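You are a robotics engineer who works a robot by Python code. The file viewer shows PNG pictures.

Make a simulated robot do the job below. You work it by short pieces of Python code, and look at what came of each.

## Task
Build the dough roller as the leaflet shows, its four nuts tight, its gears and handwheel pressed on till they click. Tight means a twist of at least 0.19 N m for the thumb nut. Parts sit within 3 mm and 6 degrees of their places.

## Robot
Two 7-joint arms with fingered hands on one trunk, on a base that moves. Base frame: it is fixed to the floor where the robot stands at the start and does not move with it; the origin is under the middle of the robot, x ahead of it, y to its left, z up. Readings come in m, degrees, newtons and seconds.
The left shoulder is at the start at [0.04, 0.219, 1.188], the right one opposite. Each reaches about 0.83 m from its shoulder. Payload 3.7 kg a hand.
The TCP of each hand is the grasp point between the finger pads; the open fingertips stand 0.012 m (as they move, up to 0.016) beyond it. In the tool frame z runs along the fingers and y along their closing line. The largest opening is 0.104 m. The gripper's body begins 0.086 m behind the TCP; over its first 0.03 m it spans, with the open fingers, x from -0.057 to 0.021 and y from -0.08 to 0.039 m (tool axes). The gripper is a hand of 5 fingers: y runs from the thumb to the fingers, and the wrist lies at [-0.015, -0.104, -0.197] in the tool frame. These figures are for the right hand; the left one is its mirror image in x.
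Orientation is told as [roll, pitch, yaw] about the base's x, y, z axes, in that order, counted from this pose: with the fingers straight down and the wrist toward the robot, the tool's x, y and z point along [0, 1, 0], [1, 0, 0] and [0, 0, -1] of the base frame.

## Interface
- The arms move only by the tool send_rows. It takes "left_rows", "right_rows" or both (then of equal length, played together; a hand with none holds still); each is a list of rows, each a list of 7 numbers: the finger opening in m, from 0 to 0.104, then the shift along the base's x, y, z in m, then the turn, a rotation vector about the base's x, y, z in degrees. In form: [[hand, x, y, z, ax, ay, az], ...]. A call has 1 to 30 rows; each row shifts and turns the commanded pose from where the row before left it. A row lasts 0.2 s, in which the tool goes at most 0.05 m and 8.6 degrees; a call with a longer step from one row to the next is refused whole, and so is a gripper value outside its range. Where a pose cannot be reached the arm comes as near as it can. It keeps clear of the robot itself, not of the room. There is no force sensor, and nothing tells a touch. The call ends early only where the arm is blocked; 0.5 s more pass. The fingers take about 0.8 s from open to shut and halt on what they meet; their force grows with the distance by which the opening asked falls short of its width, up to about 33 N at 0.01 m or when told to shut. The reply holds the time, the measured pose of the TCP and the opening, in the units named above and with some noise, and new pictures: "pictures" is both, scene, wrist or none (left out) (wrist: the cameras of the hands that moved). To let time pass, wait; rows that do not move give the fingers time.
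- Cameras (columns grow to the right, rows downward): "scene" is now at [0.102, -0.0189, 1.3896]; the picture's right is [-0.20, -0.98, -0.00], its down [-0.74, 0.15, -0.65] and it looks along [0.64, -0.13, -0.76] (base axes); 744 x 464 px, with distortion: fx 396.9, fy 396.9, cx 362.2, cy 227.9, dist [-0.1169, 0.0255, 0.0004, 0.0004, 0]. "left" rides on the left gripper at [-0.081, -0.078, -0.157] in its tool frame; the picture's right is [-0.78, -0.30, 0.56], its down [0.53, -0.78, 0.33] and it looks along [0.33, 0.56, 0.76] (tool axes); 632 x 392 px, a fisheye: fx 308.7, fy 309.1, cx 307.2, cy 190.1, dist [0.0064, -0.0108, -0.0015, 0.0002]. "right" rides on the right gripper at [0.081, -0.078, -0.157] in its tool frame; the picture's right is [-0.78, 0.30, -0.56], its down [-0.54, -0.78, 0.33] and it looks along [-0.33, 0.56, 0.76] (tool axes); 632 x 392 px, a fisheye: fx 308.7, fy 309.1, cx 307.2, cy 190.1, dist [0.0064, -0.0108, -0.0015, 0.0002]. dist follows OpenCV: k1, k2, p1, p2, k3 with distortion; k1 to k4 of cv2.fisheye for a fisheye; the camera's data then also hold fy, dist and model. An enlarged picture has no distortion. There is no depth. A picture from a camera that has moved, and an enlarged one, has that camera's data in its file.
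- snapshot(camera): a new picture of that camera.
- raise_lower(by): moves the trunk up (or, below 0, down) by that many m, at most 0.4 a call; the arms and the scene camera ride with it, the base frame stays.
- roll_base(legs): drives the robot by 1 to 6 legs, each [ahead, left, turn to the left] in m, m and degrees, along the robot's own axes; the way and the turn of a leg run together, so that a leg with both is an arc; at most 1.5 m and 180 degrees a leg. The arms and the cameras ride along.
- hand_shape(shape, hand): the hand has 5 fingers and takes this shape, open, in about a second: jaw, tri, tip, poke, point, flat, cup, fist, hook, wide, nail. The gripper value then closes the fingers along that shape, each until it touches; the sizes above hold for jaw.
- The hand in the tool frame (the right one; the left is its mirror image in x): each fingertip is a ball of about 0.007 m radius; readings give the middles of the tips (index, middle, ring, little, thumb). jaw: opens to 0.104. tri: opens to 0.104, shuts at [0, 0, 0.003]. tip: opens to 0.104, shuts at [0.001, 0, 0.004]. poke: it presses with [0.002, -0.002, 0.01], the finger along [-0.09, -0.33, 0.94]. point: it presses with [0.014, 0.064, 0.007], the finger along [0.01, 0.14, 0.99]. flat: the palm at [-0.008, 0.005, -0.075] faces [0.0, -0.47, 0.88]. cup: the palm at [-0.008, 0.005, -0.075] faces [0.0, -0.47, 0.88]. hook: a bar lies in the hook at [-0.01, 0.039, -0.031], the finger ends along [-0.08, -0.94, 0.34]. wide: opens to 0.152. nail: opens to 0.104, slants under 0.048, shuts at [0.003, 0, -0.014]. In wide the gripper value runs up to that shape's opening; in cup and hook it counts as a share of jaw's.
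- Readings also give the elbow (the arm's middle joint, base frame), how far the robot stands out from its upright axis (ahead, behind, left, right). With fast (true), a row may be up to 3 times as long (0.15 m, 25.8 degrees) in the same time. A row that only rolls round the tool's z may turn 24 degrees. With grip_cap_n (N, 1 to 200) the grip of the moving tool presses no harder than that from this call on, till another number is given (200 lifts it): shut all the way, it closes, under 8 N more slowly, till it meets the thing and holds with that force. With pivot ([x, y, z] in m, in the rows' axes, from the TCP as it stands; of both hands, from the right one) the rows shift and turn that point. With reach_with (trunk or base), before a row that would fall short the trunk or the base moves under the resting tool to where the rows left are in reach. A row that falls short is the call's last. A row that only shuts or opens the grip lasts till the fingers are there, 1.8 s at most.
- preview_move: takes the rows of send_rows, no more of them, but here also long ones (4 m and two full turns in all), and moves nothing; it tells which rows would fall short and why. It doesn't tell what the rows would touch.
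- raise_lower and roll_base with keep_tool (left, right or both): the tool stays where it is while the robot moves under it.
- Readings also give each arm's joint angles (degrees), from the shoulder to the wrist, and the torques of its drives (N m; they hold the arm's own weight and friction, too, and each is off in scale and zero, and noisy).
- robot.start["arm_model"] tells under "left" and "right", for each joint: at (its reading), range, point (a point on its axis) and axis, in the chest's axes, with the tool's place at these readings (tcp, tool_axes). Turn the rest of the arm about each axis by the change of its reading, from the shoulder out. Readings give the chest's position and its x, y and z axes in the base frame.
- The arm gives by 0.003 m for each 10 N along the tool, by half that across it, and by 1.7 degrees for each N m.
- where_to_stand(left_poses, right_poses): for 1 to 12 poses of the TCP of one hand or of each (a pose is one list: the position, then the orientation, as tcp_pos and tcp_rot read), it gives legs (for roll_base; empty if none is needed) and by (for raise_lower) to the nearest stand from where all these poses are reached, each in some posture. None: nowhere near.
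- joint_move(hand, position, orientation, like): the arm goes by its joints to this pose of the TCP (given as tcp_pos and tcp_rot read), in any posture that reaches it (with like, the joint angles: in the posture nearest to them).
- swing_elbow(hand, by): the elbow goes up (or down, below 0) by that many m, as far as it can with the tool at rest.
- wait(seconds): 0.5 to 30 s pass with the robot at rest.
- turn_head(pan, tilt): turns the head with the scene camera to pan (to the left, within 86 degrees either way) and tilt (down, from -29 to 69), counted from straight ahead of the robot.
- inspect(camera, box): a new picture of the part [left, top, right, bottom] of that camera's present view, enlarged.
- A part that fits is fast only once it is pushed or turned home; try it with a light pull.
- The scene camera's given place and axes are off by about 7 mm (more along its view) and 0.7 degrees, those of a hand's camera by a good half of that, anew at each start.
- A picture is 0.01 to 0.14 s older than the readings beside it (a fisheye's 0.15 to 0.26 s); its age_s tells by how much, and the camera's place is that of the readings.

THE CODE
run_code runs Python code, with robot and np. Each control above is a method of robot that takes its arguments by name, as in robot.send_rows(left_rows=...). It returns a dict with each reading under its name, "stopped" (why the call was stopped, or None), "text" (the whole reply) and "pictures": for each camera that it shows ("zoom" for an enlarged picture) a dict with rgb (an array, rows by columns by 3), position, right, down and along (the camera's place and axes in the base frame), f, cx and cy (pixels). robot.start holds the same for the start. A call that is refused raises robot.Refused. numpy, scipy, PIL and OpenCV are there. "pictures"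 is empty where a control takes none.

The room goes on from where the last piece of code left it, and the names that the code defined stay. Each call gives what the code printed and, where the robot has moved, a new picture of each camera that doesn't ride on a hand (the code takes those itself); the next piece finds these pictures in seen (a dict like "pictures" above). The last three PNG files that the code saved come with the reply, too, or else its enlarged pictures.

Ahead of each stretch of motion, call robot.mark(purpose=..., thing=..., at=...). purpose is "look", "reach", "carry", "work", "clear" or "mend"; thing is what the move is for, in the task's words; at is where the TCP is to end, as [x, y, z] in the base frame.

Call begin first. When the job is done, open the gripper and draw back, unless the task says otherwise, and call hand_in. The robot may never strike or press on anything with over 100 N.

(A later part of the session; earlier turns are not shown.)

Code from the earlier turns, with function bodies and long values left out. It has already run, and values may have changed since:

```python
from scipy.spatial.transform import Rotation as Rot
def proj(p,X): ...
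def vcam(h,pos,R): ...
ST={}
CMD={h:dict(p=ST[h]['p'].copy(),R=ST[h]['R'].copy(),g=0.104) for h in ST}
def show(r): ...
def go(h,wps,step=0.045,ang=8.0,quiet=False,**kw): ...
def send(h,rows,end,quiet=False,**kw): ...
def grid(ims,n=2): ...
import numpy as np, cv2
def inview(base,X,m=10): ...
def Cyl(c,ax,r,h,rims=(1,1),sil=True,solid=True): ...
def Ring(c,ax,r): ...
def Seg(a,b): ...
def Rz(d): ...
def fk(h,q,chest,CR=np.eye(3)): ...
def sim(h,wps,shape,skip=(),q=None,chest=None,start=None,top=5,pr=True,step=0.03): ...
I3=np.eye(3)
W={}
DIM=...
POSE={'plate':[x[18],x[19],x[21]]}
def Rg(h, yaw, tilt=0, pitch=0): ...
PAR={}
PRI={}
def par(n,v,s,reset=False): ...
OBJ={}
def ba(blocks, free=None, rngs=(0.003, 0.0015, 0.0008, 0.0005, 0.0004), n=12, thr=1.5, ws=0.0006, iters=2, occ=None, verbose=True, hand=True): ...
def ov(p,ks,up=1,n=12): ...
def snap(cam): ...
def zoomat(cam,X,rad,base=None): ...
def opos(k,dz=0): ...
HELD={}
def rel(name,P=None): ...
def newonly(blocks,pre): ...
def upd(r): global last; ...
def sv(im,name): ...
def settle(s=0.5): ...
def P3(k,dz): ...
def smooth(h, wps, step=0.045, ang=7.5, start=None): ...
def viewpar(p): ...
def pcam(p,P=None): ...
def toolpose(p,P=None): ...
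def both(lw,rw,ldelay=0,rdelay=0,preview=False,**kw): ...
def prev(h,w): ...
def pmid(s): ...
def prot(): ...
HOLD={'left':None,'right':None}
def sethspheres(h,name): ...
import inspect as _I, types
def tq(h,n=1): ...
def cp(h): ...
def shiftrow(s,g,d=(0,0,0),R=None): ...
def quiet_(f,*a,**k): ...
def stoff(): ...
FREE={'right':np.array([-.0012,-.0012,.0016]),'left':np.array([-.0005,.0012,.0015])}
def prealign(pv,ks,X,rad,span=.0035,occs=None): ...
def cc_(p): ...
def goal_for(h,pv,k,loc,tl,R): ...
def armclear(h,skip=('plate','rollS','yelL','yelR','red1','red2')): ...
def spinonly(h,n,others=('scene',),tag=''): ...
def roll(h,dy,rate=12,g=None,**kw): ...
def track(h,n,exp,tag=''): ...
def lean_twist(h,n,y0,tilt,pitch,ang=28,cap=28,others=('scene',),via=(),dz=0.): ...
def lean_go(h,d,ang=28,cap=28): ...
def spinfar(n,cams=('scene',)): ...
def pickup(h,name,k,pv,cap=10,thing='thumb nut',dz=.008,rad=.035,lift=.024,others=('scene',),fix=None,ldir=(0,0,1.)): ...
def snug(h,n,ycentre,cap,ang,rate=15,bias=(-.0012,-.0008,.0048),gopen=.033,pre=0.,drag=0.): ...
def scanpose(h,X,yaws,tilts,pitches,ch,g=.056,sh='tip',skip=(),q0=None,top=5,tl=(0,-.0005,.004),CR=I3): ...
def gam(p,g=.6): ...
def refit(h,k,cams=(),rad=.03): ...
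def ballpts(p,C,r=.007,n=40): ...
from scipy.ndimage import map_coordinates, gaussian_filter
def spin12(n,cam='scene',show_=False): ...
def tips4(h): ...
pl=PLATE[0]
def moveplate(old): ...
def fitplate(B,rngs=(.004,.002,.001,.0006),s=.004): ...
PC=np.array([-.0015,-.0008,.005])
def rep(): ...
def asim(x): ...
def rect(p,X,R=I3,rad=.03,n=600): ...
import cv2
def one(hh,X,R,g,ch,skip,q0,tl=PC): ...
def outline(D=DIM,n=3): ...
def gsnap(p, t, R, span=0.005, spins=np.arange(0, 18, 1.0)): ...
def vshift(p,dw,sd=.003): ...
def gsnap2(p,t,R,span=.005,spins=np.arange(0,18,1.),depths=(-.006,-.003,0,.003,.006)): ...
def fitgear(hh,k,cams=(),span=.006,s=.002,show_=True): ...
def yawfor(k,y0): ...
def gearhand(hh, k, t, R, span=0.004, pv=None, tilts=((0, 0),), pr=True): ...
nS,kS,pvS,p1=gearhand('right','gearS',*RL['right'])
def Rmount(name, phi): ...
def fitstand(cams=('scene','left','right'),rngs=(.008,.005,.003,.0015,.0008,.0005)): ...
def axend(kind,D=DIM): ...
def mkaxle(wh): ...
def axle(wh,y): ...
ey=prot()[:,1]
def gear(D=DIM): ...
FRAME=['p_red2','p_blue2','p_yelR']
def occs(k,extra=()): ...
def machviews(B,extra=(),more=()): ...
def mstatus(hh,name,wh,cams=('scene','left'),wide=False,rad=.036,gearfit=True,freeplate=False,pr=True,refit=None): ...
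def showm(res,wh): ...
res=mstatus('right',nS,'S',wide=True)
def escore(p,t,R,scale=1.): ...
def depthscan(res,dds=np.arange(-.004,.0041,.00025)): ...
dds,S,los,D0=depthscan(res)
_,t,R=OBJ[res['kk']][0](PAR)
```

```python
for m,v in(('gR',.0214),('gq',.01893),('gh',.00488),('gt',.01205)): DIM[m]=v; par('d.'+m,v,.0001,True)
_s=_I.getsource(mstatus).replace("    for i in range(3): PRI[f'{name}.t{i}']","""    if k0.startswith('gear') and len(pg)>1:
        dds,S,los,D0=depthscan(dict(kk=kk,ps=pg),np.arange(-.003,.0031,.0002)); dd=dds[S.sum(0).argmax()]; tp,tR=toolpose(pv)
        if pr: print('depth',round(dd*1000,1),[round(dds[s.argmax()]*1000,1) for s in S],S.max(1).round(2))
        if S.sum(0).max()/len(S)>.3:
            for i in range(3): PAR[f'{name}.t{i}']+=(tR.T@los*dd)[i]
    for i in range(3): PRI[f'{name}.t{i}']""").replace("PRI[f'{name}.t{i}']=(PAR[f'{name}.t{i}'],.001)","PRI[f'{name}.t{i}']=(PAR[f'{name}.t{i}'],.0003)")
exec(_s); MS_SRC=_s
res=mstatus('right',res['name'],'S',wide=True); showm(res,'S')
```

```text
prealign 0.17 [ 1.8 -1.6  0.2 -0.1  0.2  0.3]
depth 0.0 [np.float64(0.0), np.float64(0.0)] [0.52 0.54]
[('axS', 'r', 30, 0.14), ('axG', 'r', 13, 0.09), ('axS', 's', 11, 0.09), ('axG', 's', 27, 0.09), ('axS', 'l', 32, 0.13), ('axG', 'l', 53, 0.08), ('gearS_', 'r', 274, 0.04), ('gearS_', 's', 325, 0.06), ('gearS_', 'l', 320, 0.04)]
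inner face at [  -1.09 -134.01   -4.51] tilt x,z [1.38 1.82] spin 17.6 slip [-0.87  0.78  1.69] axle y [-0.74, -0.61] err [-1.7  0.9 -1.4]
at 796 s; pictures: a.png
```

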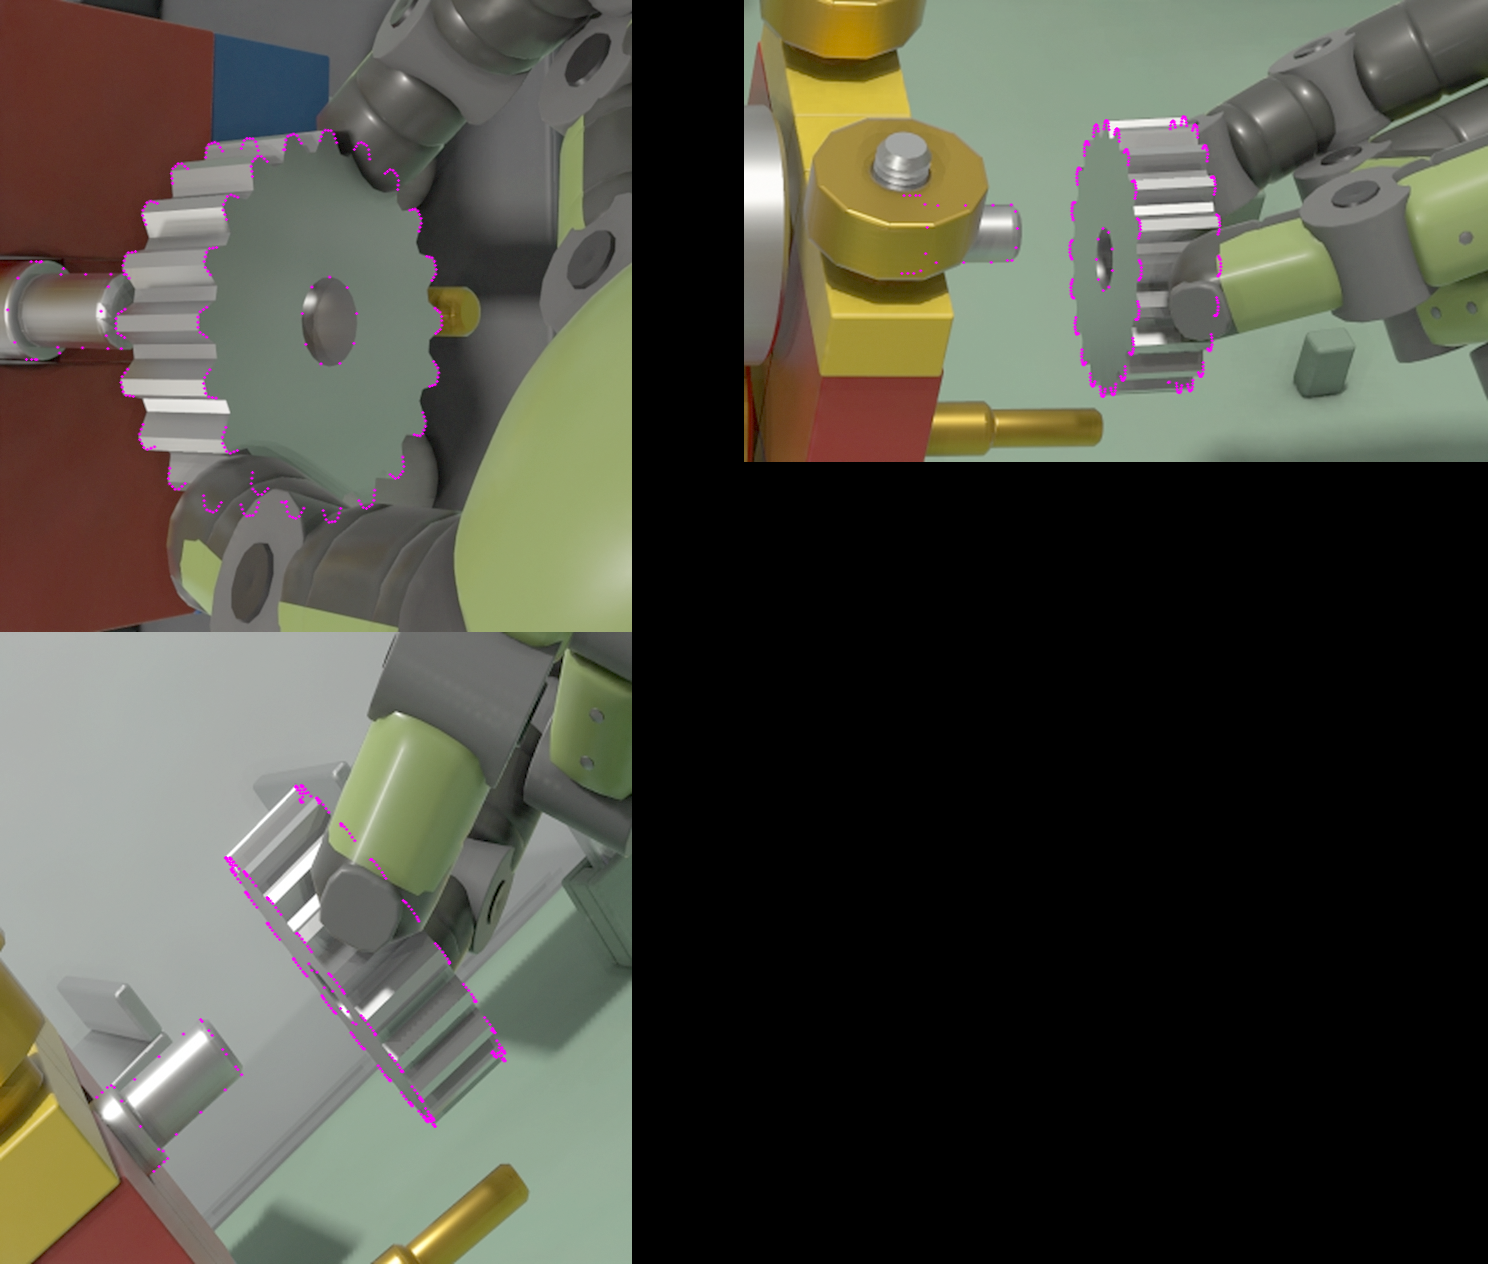

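```python
def mgoal(res,wh,y,gain=1.,rot=1.,dspin=0.,hh='right'):
    tp,tR=toolpose(res['pv']); _,t,R=OBJ[res['kk']][0](PAR); ey=prot()[:,1]; ax=np.cross(R[:,2],-ey); dR=Rot.from_rotvec(ey*np.radians(dspin)).as_matrix()@Rot.from_rotvec(ax*rot).as_matrix()
    o=res['off']; d=prot()@np.array([-o[0]*gain,y-o[1],-o[2]*gain])+(dR-I3)@(tp-t); return CMD[hh]['p']+d,dR@CMD[hh]['R']
h='right'; p_,R_=mgoal(res,'S',-.1218); robot.mark(purpose='carry',thing='grey gear',at=(p_+ey*.0175).round(4).tolist())
r=go(h,[(p_-ey*.005,R_,None,.01),(p_,R_,None,.005)],quiet=True); r=settle(); res=mstatus(h,res['name'],'S',pr=False); print(tq(h))
```

```text
inner face at [   0.47 -121.32    0.09] tilt x,z [-0.33  0.13] spin 17.6 slip [ 0.08 -0.02 -0.08] axle y [-0.68, -0.56] err [-2.1  1.2 -1.4]
[13.85  6.57  6.19  1.25  0.78  0.38  0.07]
at 797 s; pictures: scene, 2917_zoom.png, 2918_zoom.png, 2919_zoom.png
```

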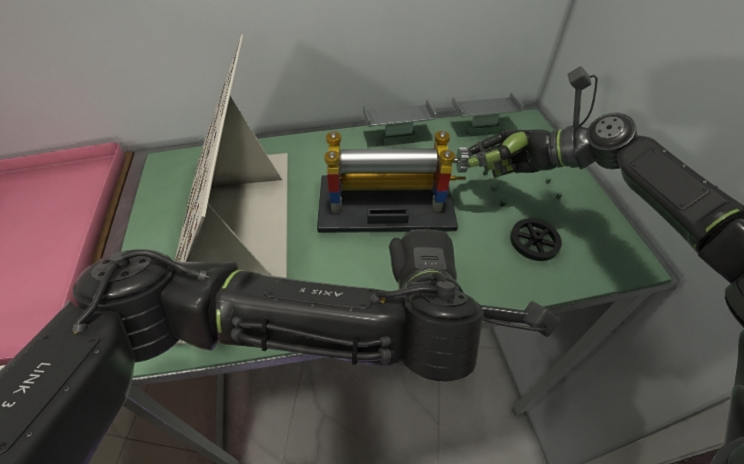

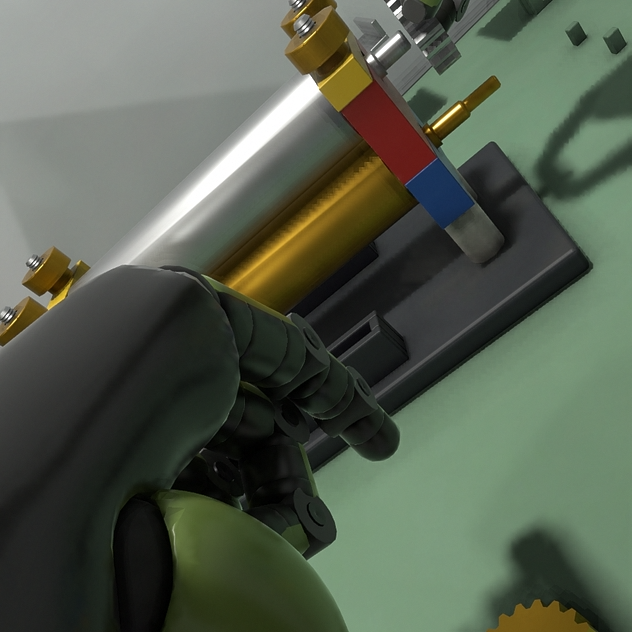

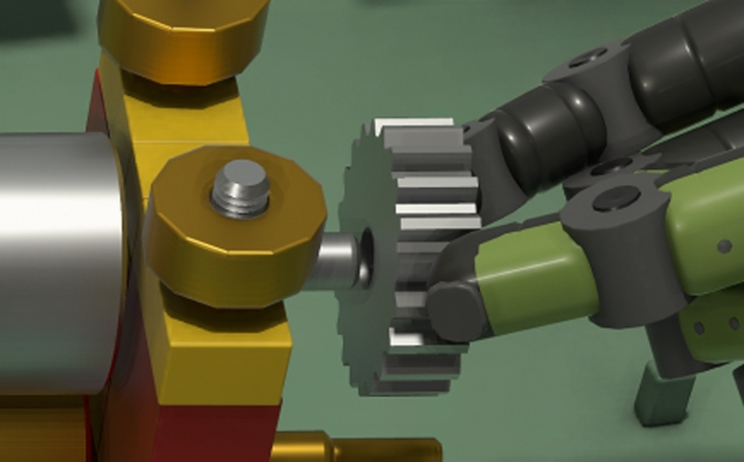

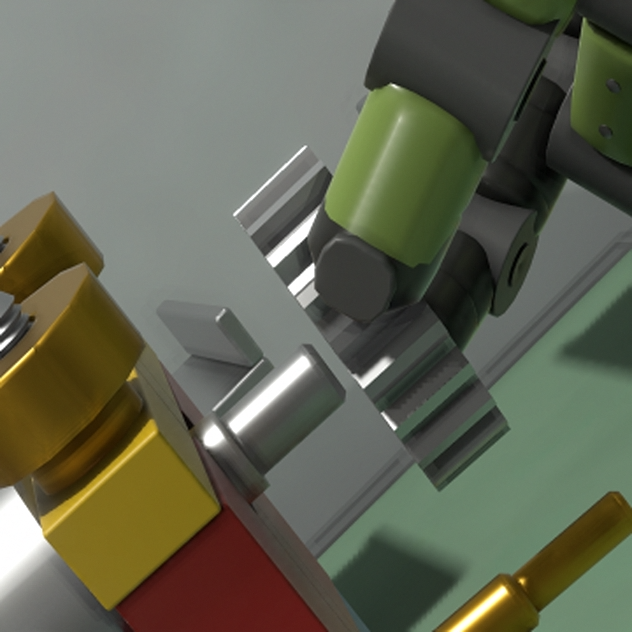

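```python
T0=tq(h); p_,R_=mgoal(res,'S',-.1125,gain=.7,rot=0); r=go(h,[(p_,R_,None,.003)],quiet=True); r=settle(); res=mstatus(h,res['name'],'S',pr=False); print((tq(h)-T0).round(2))
if res['off'][1]>-.116 and np.abs(res['slip']).max()<.0012:
    robot.mark(purpose='work',thing='grey gear',at=(p_+ey*.008).round(4).tolist())
    p_,R_=mgoal(res,'S',-.1040,gain=.5,rot=0); r=go(h,[(p_,R_,None,.003)],quiet=True); r=settle(); res=mstatus(h,res['name'],'S',pr=False); print((tq(h)-T0).round(2),tips4(h))
showm(res,'S')
```

```text
inner face at [   0.26 -112.61    0.21] tilt x,z [-0.26  0.18] spin 17.5 slip [-0.16  0.14  0.32] axle y [-0.76, -0.75] err [-0.5  0.2 -2.1]
[-0.22  0.32 -0.03  0.   -0.02  0.01  0.02]
inner face at [  -0.18 -104.8     0.13] tilt x,z [0.13 0.03] spin 17.2 slip [-0.33  0.06 -0.12] axle y [-0.72, -0.74] err [-0.7 -0.7 -1.6]
[ 0.04 -0.63  0.17  0.67  0.12 -0.01  0.  ] [[0.4, 22.6, 4.3], [-8.0, -2.3, -58.9], [-1.1, -25.7, 2.3]]
at 800 s; pictures: scene, a.png
```

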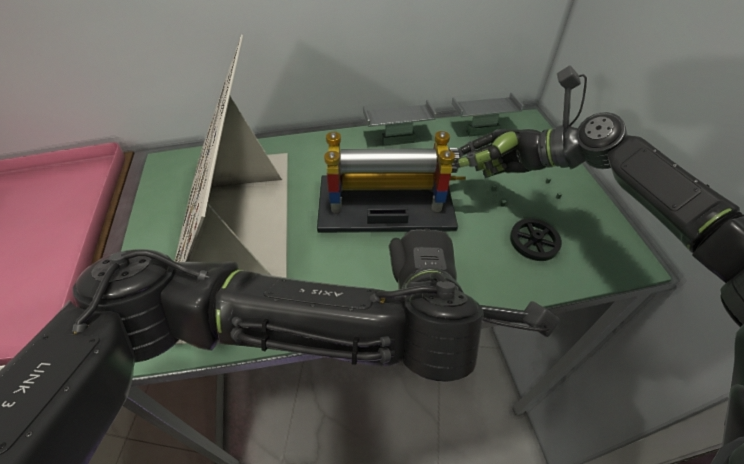

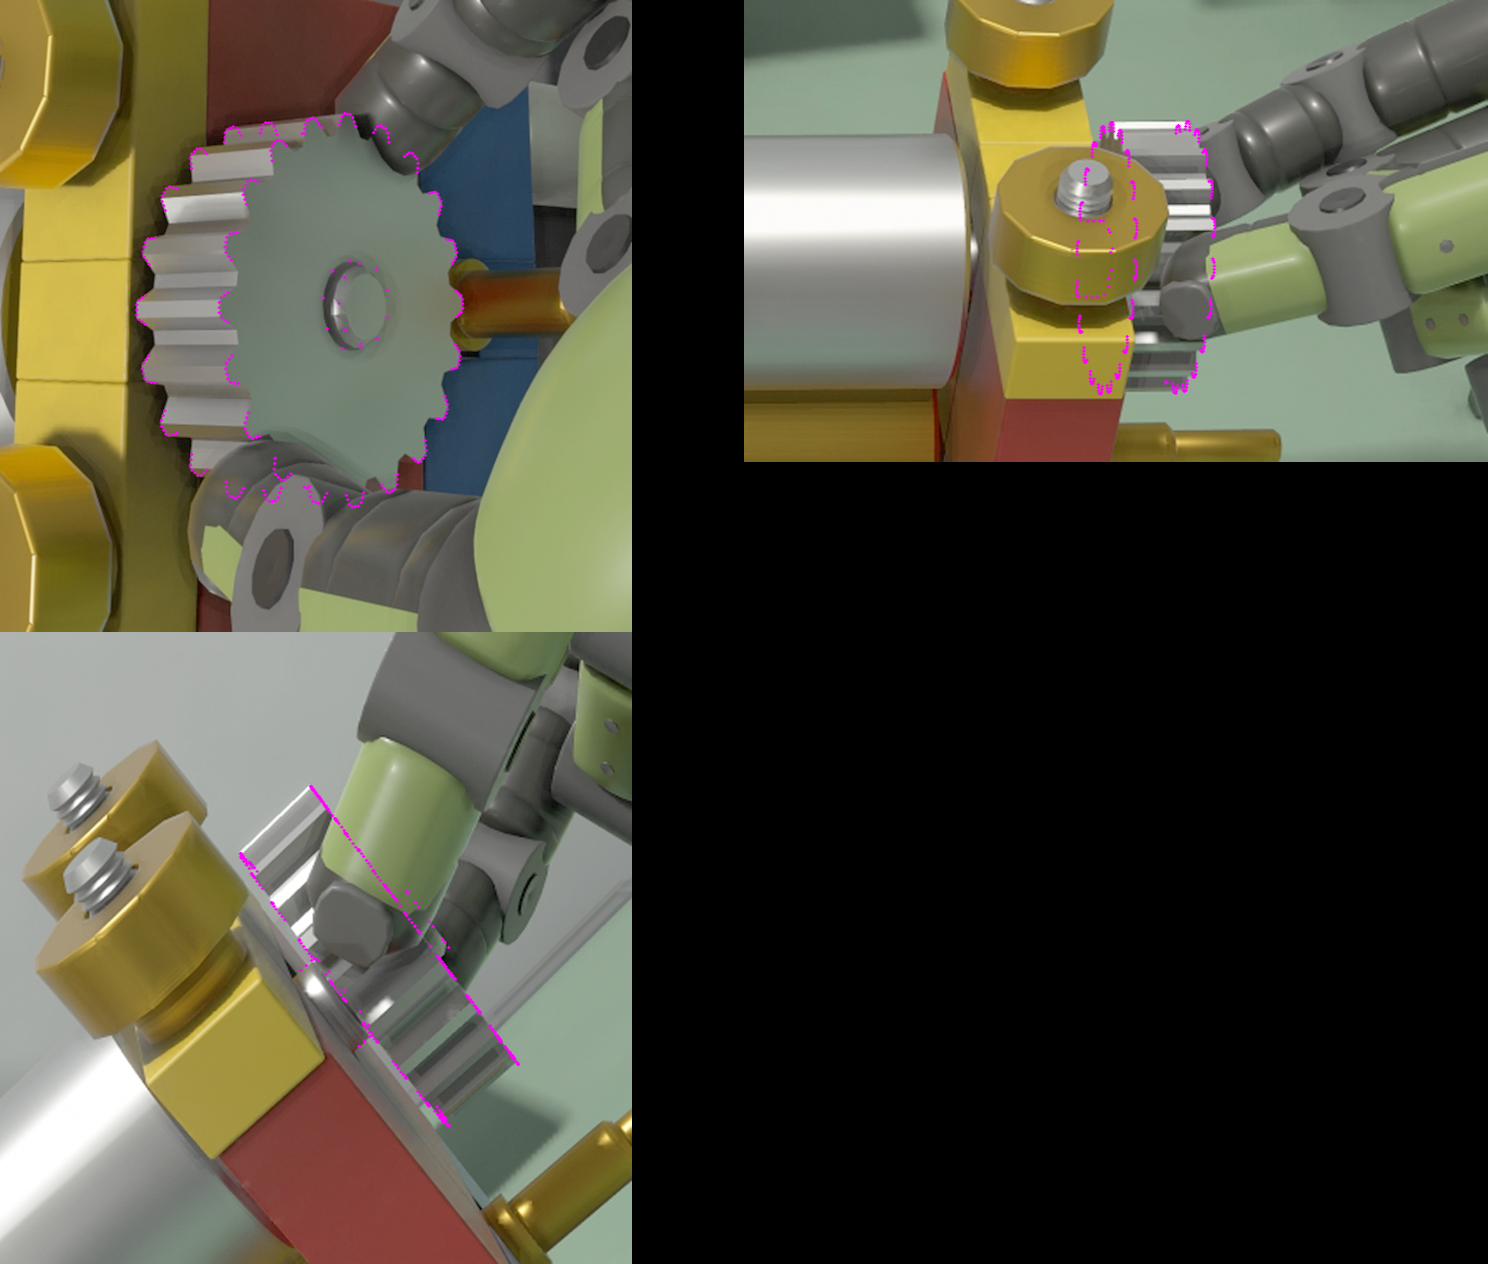

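```python
def force(hh,T0):
    q=np.array(last[hh+'_joint angles']); ch=np.array(last['chest position']); CR=Rz(last['robot x, y, heading'][2]); p0=fk(hh,q,ch,CR)[0]; J=np.array([(fk(hh,q+np.eye(7)[i]*.1,ch,CR)[0]-p0)/np.radians(.1) for i in range(7)])
    w=np.array([1,1,1,1.5,4,4,4.]); F=np.linalg.lstsq(J*w[:,None],(tq(hh)-T0)*w,rcond=None)[0]; return (prot().T@F).round(1)
print(fk('right',np.array(last['right_joint angles']),np.array(last['chest position']),I3)[0],force(h,T0))
for i in range(2):
    r=go(h,[(CMD[h]['p']+ey*.0035,None,None,.0035)],quiet=True); F1=force(h,T0); r=settle(); res=mstatus(h,res['name'],'S',pr=False,freeplate=True); print('force',F1,force(h,T0),tips4(h))
showm(res,'S')
```

```text
[ 0.5981 -0.2772  0.9702] [0.  1.3 0.2]
plate moved [ 1.47 -0.83 -0.03]
inner face at [   0.06 -103.6    -0.09] tilt x,z [0.33 0.01] spin 17.0 slip [-0.41 -0.1  -0.56] axle y [-0.79, -0.61] err [-0.5 -3.5 -1.6]
force [ 1.8  4.8 -0.3] [0.9 4.4 0.4] [[0.4, 22.6, 4.3], [-8.0, -2.3, -58.9], [-0.5, -25.4, 3.1]]
plate moved [ 0.15 -0.01 -0.01]
inner face at [   0.65 -103.56   -0.03] tilt x,z [ 0.47 -0.  ] spin 17.6 slip [-0.1   0.13 -1.02] axle y [-0.75, -0.58] err [-1.5 -4.4 -0.1]
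force [2.1 8.4 0. ] [2.  8.9 0.3] [[0.4, 22.6, 4.3], [-8.0, -2.3, -58.9], [-0.7, -25.2, 2.1]]
at 802 s; pictures: scene, a.png
```

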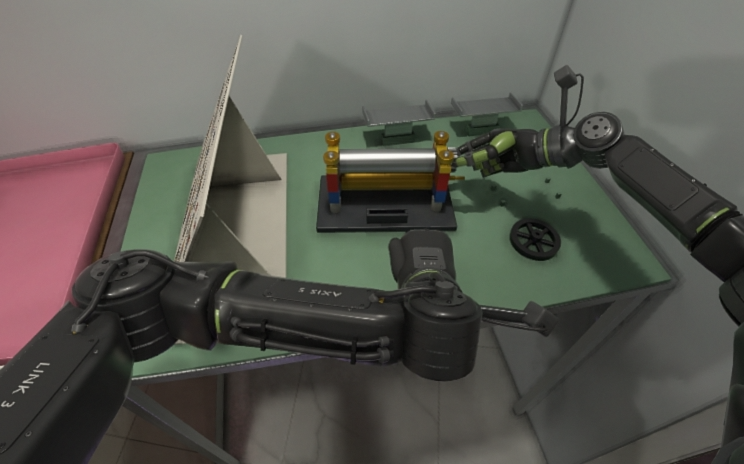

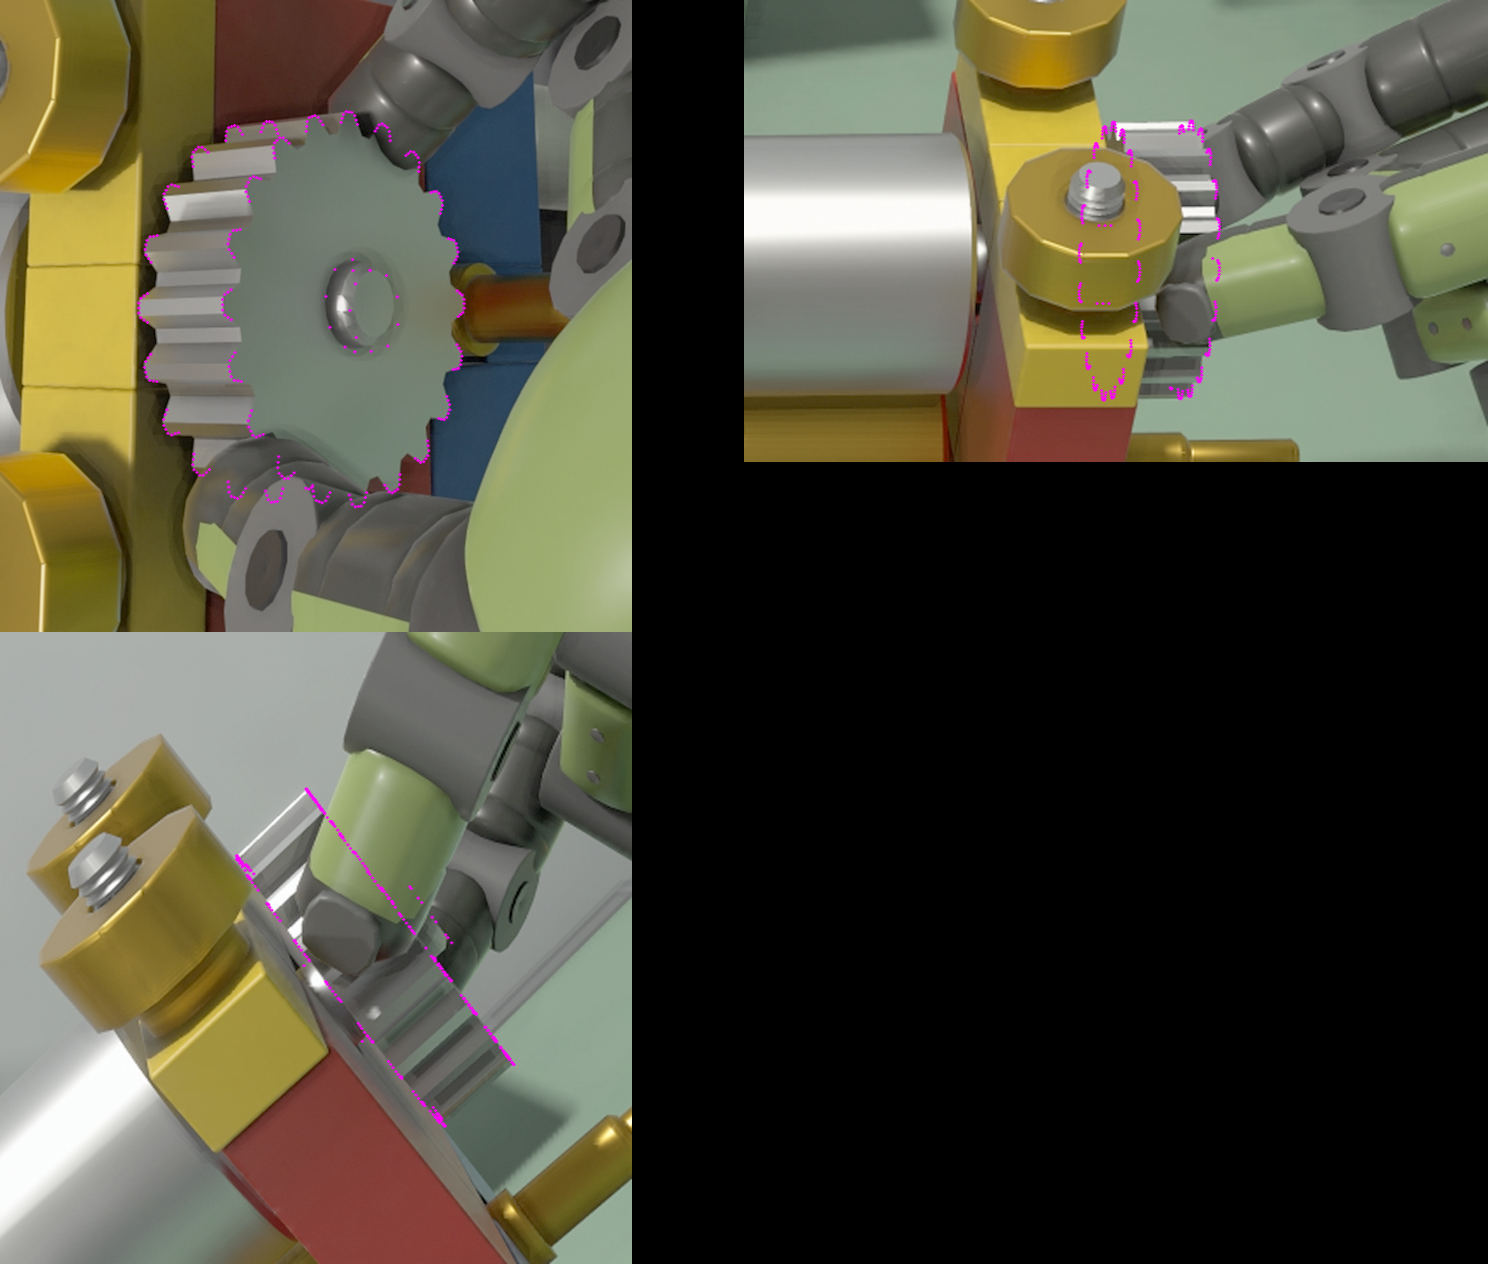

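```python
r=go(h,[(CMD[h]['p']+ey*.005,None,None,.0025)],quiet=True,grip_cap_n=20); F1=force(h,T0); res=mstatus(h,res['name'],'S',pr=False); print('force',F1,tips4(h)); im1=ov(gam(res['ps'][2]),[res['kk']],n=3)
r=go(h,[(CMD[h]['p']-ey*.0175,None,None,.004)],quiet=True,grip_cap_n=14); r=settle(); res=mstatus(h,res['name'],'S',pr=False); print('pull force',force(h,T0),tips4(h))
sv(grid([im1]+[ov(gam(p),[res['kk']],n=3) for p in res['ps']],2),'a.png')
```

```text
inner face at [   0.63 -103.58   -0.24] tilt x,z [0.52 0.01] spin 17.4 slip [-0.37  0.   -0.42] axle y [-0.77, -0.57] err [ 0.3 -9.6 -0.5]
force [ 2.8 14.6 -0.7] [[-0.8, 23.4, 4.2], [-8.0, -2.3, -58.9], [-0.7, -25.2, 2.1]]
inner face at [   0.6  -105.08   -0.15] tilt x,z [ 0.2  -0.08] spin 2.0 slip [1.41 0.54 2.11] axle y [-0.75, -0.46] err [-1.4  4.6 -2.5]
pull force [-0.9 -5.7  1.2] [[-0.7, 23.7, 4.2], [-8.0, -2.3, -58.9], [0.5, -25.5, 3.4]]
at 804 s; pictures: scene, a.png
```

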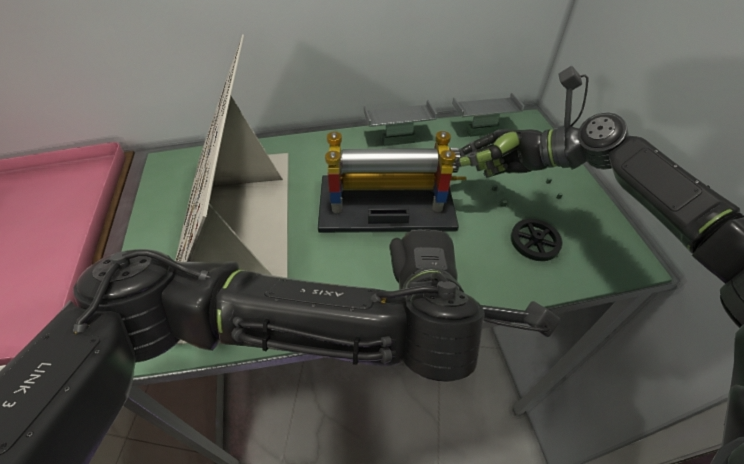

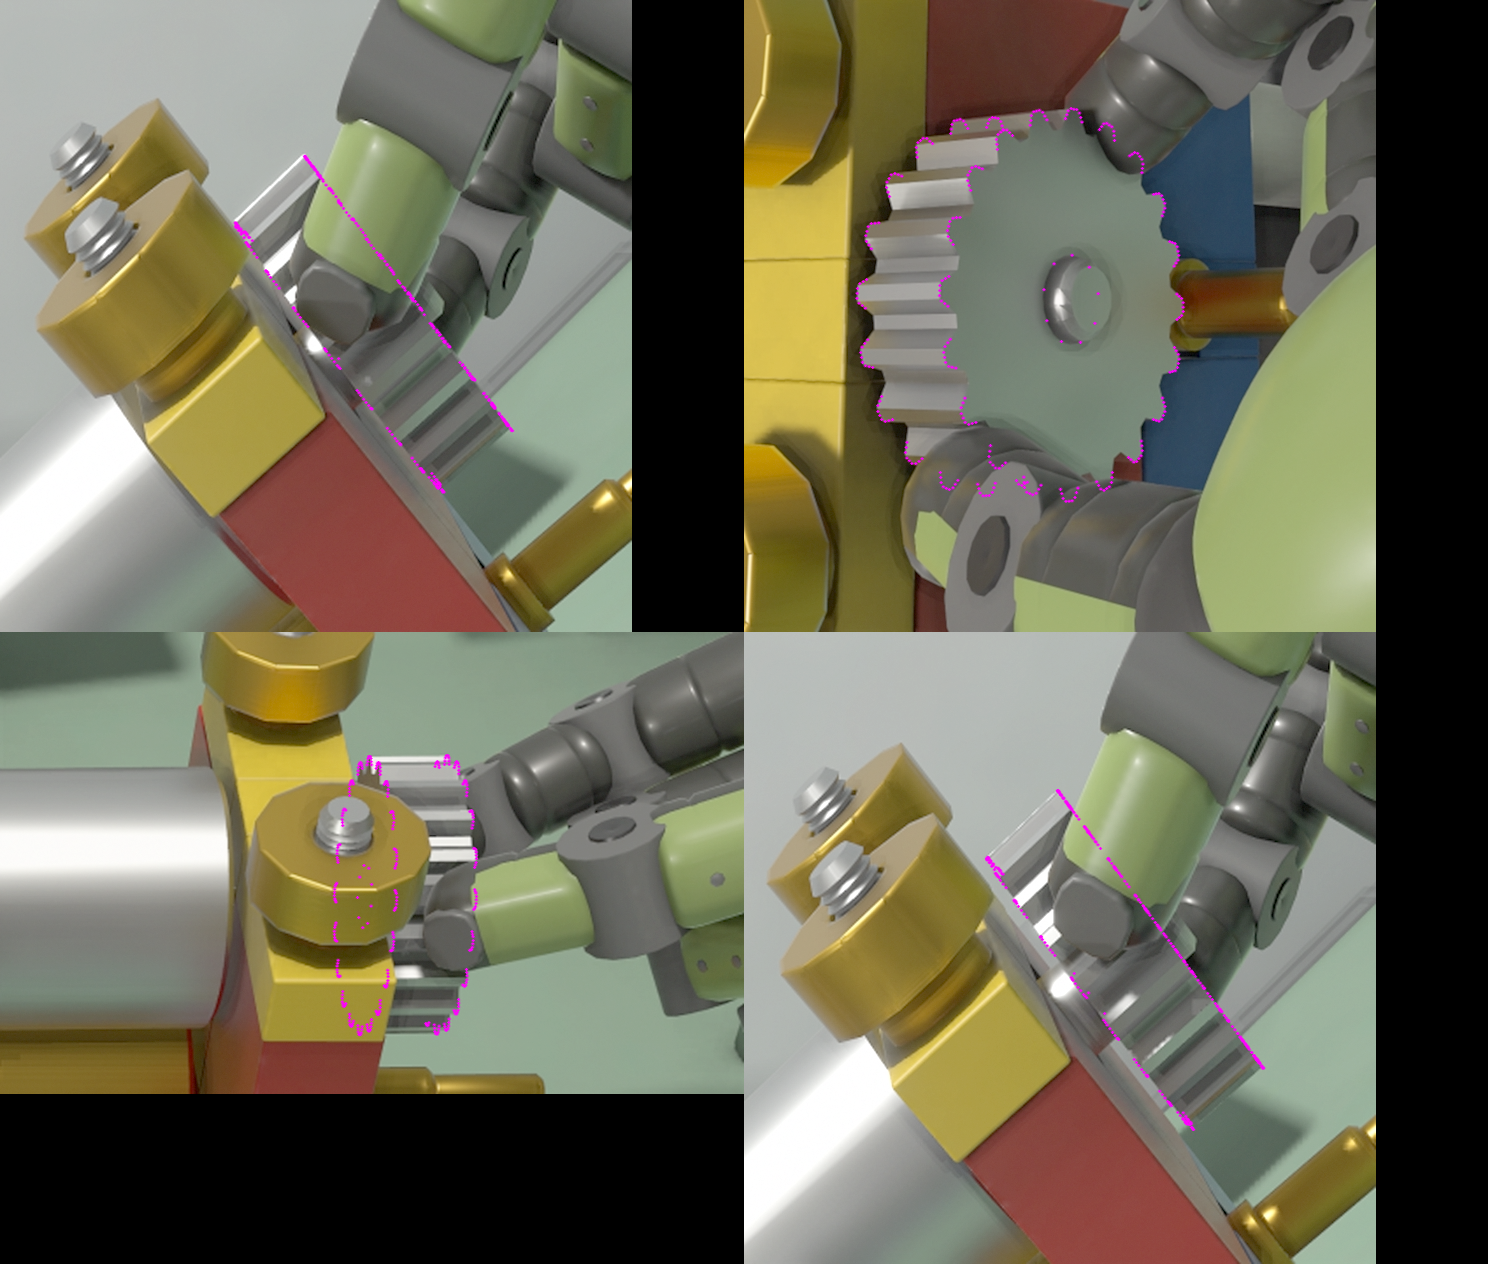

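```python
_,t,R=OBJ[res['kk']][0](PAR); GS=(t.copy(),R.copy()); HOLD['right']=None
W['gS']=([Cyl([0,0,.006],2,.0214,.006)],t,R); POSE_GS=res['spin']
c0=CMD['left']['p']
lw=smooth('left',[(np.array([.33,-.12,.97]),Rg('left',-35,0,8),.05),(np.array([.285,.04,.99]),Rg('left',-75,0,0),.05),(np.array([.28,.22,1.0]),Rg('left',-65,0,0),.05),(np.array([.29,.36,1.02]),Rg('left',-30,0,0),.05)])
q,end,o,e=sim('left',lw,'tip',top=5); print(len(lw),prev('left',lw))
pvG,ps2=fitgear('left','gearG',(),show_=False)
for yw in(0,30,60,90): print(yw,one('right',P3('gearG',.009),Rg('right',yw,20),.056,last['chest position'],('gearG',),[60,60,-85,120,60,-70,20]))
```

```text
left n 36 ikerr 0.015 q [ 80. 116. -77. 138. 102. -53.  -9.] elbow [-0.07  0.52  1.22] [(5, 'board', 'forearm', 0), (48, 'gearG', 'thumbtip', 0), (58, 'table', 'thumbtip', 0), (79, 'gusset', 'upper', 0), (133, 'plate', 'index', 0)]
18 left hand would fall short: row 10, 11, 12, 13, 14, 15, 16, 17, 18 (row 10: joint 4 at its end (1 is at the shoulder); short by 0.019 m and 1.0 degrees; another posture of the arm reaches the last pose; with reach_with the robot looks for a place from which the rows are in reach)
left snap 0.73 [0.6 0.2 0. ] 0.0
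[('gearG', 'left', 163, 0.03)]
[ 0.3898 -0.163  17.9319]
in tool [ -0.3 -31.3  56.9] tp-read [-1.  -1.6  0.7]
0 e0 m7 q[58, 40, -87, 131, 21, -108, 76] [(104, 'plate', 'index'), (144, 'red2', 'palm')]
30 e0 m7 q[55, 53, -86, 137, 18, -81, 50] [(113, 'rightwall', 'upper'), (117, 'plate', 'index')]
60 e0 m10 q[56, 65, -84, 134, 32, -50, 17] [(76, 'rightwall', 'upper'), (128, 'plate', 'little')]
90 e0 m19 q[62, 68, -87, 125, 76, -36, -42] [(67, 'rightwall', 'upper'), (136, 'plate', 'little')]
at 804 s; pictures: scene, 3027_zoom.png
```

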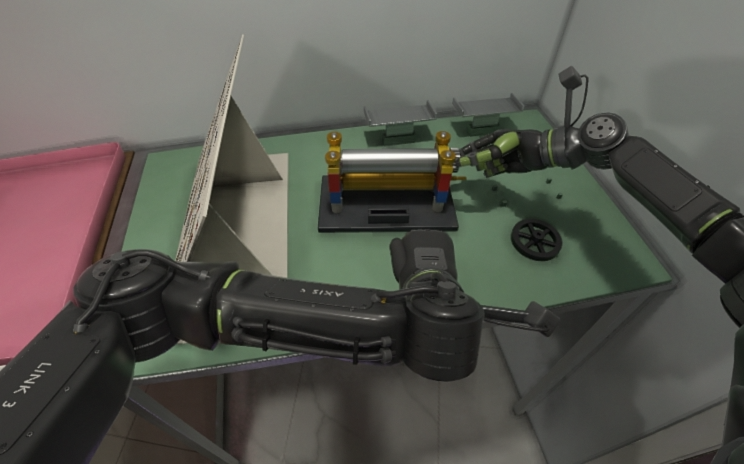

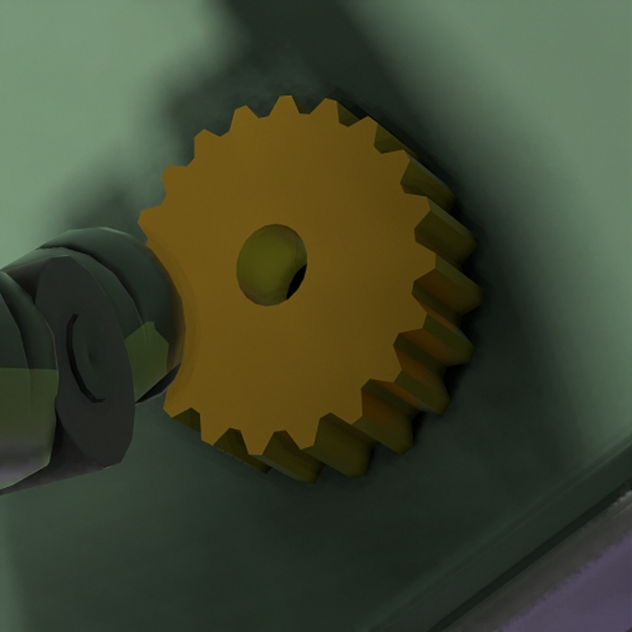

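```python
lw=smooth('left',[(np.array([.37,-.17,1.03]),Rg('left',-12,0,10),.05),(np.array([.39,-.13,1.17]),Rg('left',-15,0,3),.05),(np.array([.44,-.07,1.23]),Rg('left',-25,0,0),.05)])
q,end,o,e=sim('left',lw,'tip',top=3); print(len(lw),prev('left',lw)); v=vcam('left',end['p'],end['R']); print(proj(v,axle('G',-.13)))
c1=CMD['right']['p']+ey*.005; R1=CMD['right']['R']; st=dict(p=c1,R=R1,g=.056)
for yw in(45,63,81):
    RG_=Rg('right',yw,20); pG=P3('gearG',.0092)-RG_@PC-stoff()-FREE['right']
    rw=smooth('right',[(c1-ey*.03+[0,0,.005],R1,.056),(np.array([.50,-.32,.98]),Rg('right',20,-35,8),.056),(np.array([.41,-.21,.94]),Rg('right',yw-8,8),.056),(pG+[0,0,.03],RG_,.056)],start=st)
    q,end,o,e=sim('right',rw,'tip',top=5,start=st); print(len(rw))
```

```text
left n 16 ikerr 0.000 q [  98.    2.  -52.   92.   64. -110.   54.] elbow [0.36 0.22 1.25] [(-7, 'board', 'upper', 3), (59, 'gearG', 'thumbtip', 0), (71, 'table', 'thumbtip', 0)]
8 every row is in reach
[423.3581 124.4935]
right n 34 ikerr 0.000 q [ 41.  57. -63. 139.  28. -73.  25.] elbow [ 0.18 -0.47  1.06] [(10, 'gS', 'indextip', 0), (19, 'nut@NR', 'thumbtip', 0), (21, 'gearG', 'thumbtip', 33), (22, 'red2', 'indextip', 0), (22, 'yelR', 'thumbtip', 0)]
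17
right n 38 ikerr 0.000 q [ 39.  63. -58. 136.  43. -58.   1.] elbow [ 0.16 -0.49  1.07] [(10, 'gS', 'indextip', 0), (19, 'nut@NR', 'thumbtip', 0), (21, 'gearG', 'thumbtip', 37), (22, 'red2', 'indextip', 0), (22, 'yelR', 'thumbtip', 0)]
19
right n 40 ikerr 0.000 q [ 38.  65. -54. 131.  65. -51. -29.] elbow [ 0.15 -0.49  1.08] [(10, 'gS', 'indextip', 0), (19, 'nut@NR', 'thumbtip', 0), (21, 'gearG', 'thumbtip', 39), (22, 'red2', 'indextip', 0), (22, 'yelR', 'thumbtip', 0)]
20
at 804 s; pictures: scene
```

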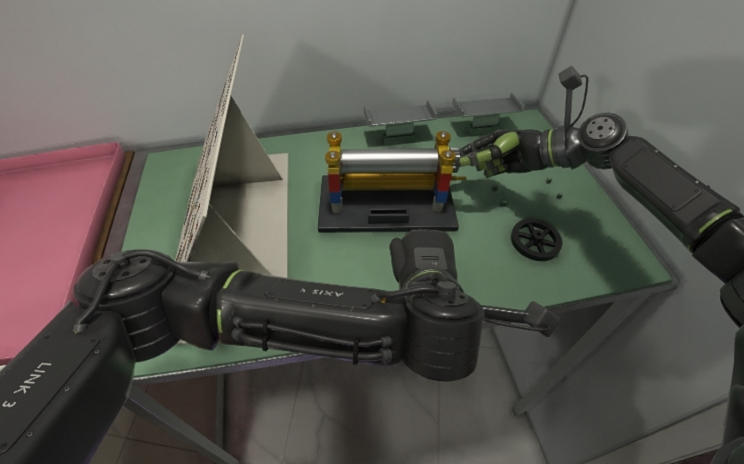

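```python
lw=smooth('left',[(np.array([.385,-.12,1.0]),Rg('left',-14,0,16),.05),(np.array([.39,-.08,1.15]),Rg('left',-20,0,6),.05),(np.array([.44,-.06,1.23]),Rg('left',-28,0,0),.05)])
q,end,o,e=sim('left',lw,'tip',top=3); print(len(lw),prev('left',lw))
robot.mark(purpose='clear',thing='grey gear',at=(c1-ey*.03).round(4).tolist())
if o[0][0]>=-3:
    r=go(h,[(c1,None,None)],quiet=True); r=go(h,[(None,None,.056)],quiet=True)
    RG_=Rg('right',81,20); pG=P3('gearG',.0092)-RG_@PC-stoff()-FREE['right']
    rw=smooth('right',[(c1-ey*.03+[0,0,.005],R1,.056),(np.array([.50,-.32,.98]),Rg('right',20,-35,8),.056),(np.array([.41,-.21,.94]),Rg('right',73,8),.056),(pG+[0,0,.03],RG_,.056)])
    t_=both(lw,rw,preview=True); print(t_)
    if t_.startswith('every'):
        robot.mark(purpose='reach',thing='gold gear',at=pG.round(4).tolist())
        r=both(lw,rw); r=settle(); show(r); print(last['right_joint angles'],last['left_elbow'])
        pvG,ps2=fitgear('right','gearG',(),show_=True)
```

```text
left n 16 ikerr 0.000 q [  98.    4.  -52.   94.   66. -108.   51.] elbow [0.36 0.23 1.25] [(4, 'board', 'forearm', 0), (55, 'gearG', 'thumbtip', 0), (66, 'table', 'thumbtip', 0)]
8 every row is in reach
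every row is in reach
left [ 0.4407 -0.0595  1.2314] [  0.2   0.  -28.2] gap 0.0499 err [0.7 0.5 1.4]
right [ 0.3865 -0.1606  0.8964] [-20.   -0.4  81. ] gap 0.0574 err [-1.3 -0.7 -1.6]
[37.4, 65.0, -53.8, 130.8, 65.0, -51.3, -28.9] [0.3431, 0.2704, 1.3069]
right snap 0.8 [3.4 1.3 0. ] 0.0
[('gearG', 'right', 182, 0.03)]
[ 0.3909 -0.1626 17.9561]
in tool [ 4.1 -1.6 31.4] tp-read [-2.1  0.5 -0.8]
at 812 s; pictures: scene, a.png
```

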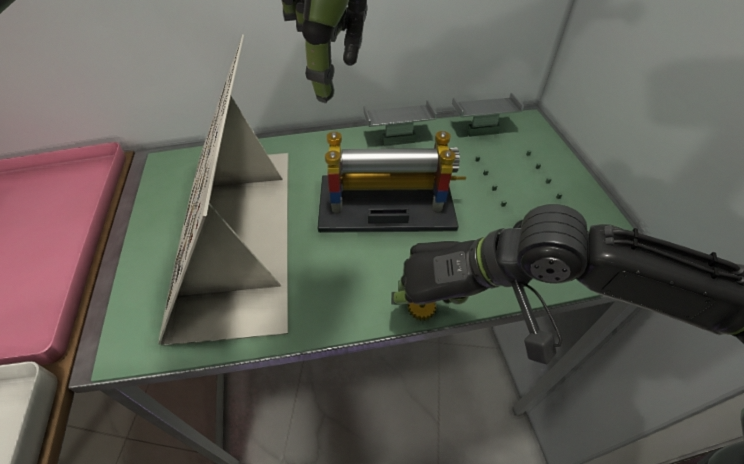

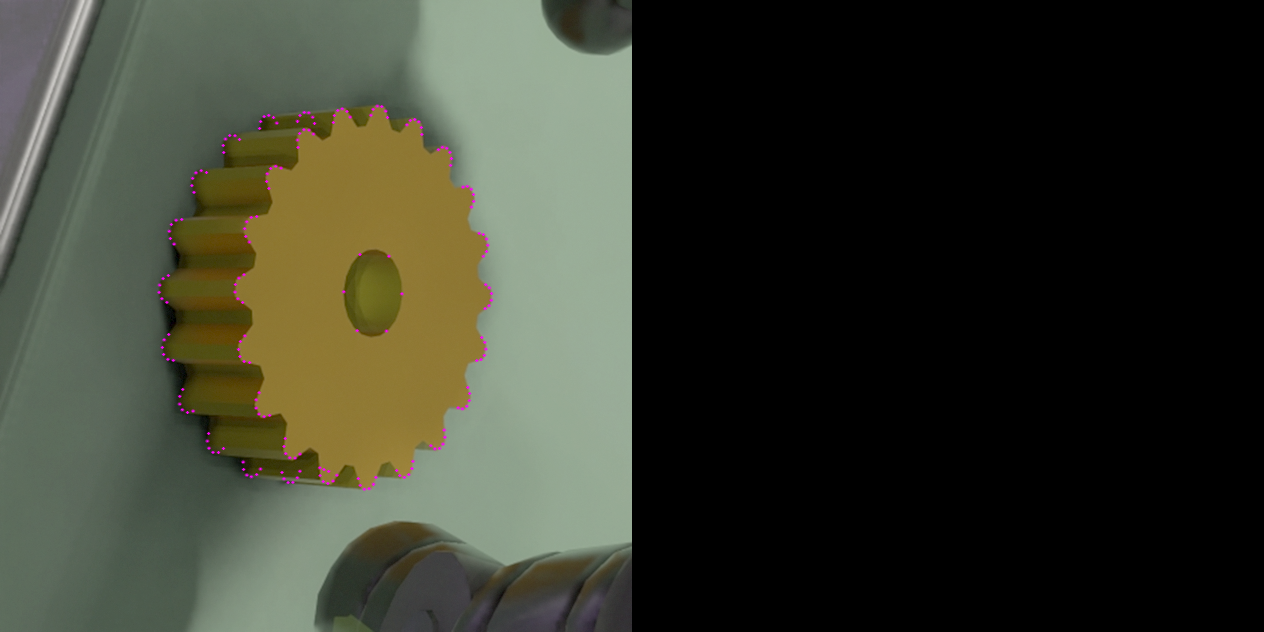

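```python
TG=np.array([-.0014,-.001,.0075]); RG_=Rg('right',yawfor('gearG',81),20)
c=goal_for(h,pvG,'gearG',(0,0,.0085),TG,RG_)-(ST[h]['p']-CMD[h]['p']); r=go(h,[(c,RG_,.055,.012)],quiet=True); r=settle(); pvG,ps2=fitgear(h,'gearG',(),show_=False); print(tips4(h))
tp,tR=toolpose(pvG); e=opos('gearG',.0085)-tp-tR@TG; print('error',(e*1000).round(1))
if np.linalg.norm(e[:2])<.0022 and abs(e[2])<.0022:
    _,t,Ro=OBJ['gearG'][0](PAR); rl=(tR.T@(t-tp),tR.T@Ro); s=cp(h); r=send(h,shiftrow(s,0.)*2,s,quiet=True,grip_cap_n=14); print(tips4(h),ST[h]['g'])
    if ST[h]['g']>.033:
        robot.mark(purpose='carry',thing='gold gear',at=axle('G',-.115).round(4).tolist())
        r=go(h,[(CMD[h]['p']+[0,0,.006],None,None,.003),(CMD[h]['p']+[0,0,.025],None,None,.012)],quiet=True); r=settle()
        nG,kG,pvG,p2=gearhand(h,'gearG',*rl); POSE.pop('gearG'); W.pop('gearG'); sethspheres(h,nG); sv(ov(gam(p2),p2['ks'],n=2),'a.png')
```

```text
right snap 0.79 [0.8 1.  1.9] 0.0
[('gearG', 'right', 184, 0.03)]
[ 0.3914 -0.1622 17.8952]
in tool [-0.9 -1.3  6.8] tp-read [-2.4 -0.5 -0.3]
[[-0.2, 33.4, 2.6], [-7.8, -4.3, -47.0], [-0.8, -36.0, 2.8]]
error [-0.7 -0.2  0.5]
[[-0.9, 22.9, 4.2], [-7.6, -4.1, -52.9], [0.7, -26.6, 3.1]] 0.0337
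right snap 0.72 [(208, 0.03)] centre in tool [-0.37 -1.6   8.87] axis [-19.35   0.28] moved [-0.37 -0.28 -0.28] [-0.1 -0.6  1.6]
at 817 s; pictures: scene, a.png
```

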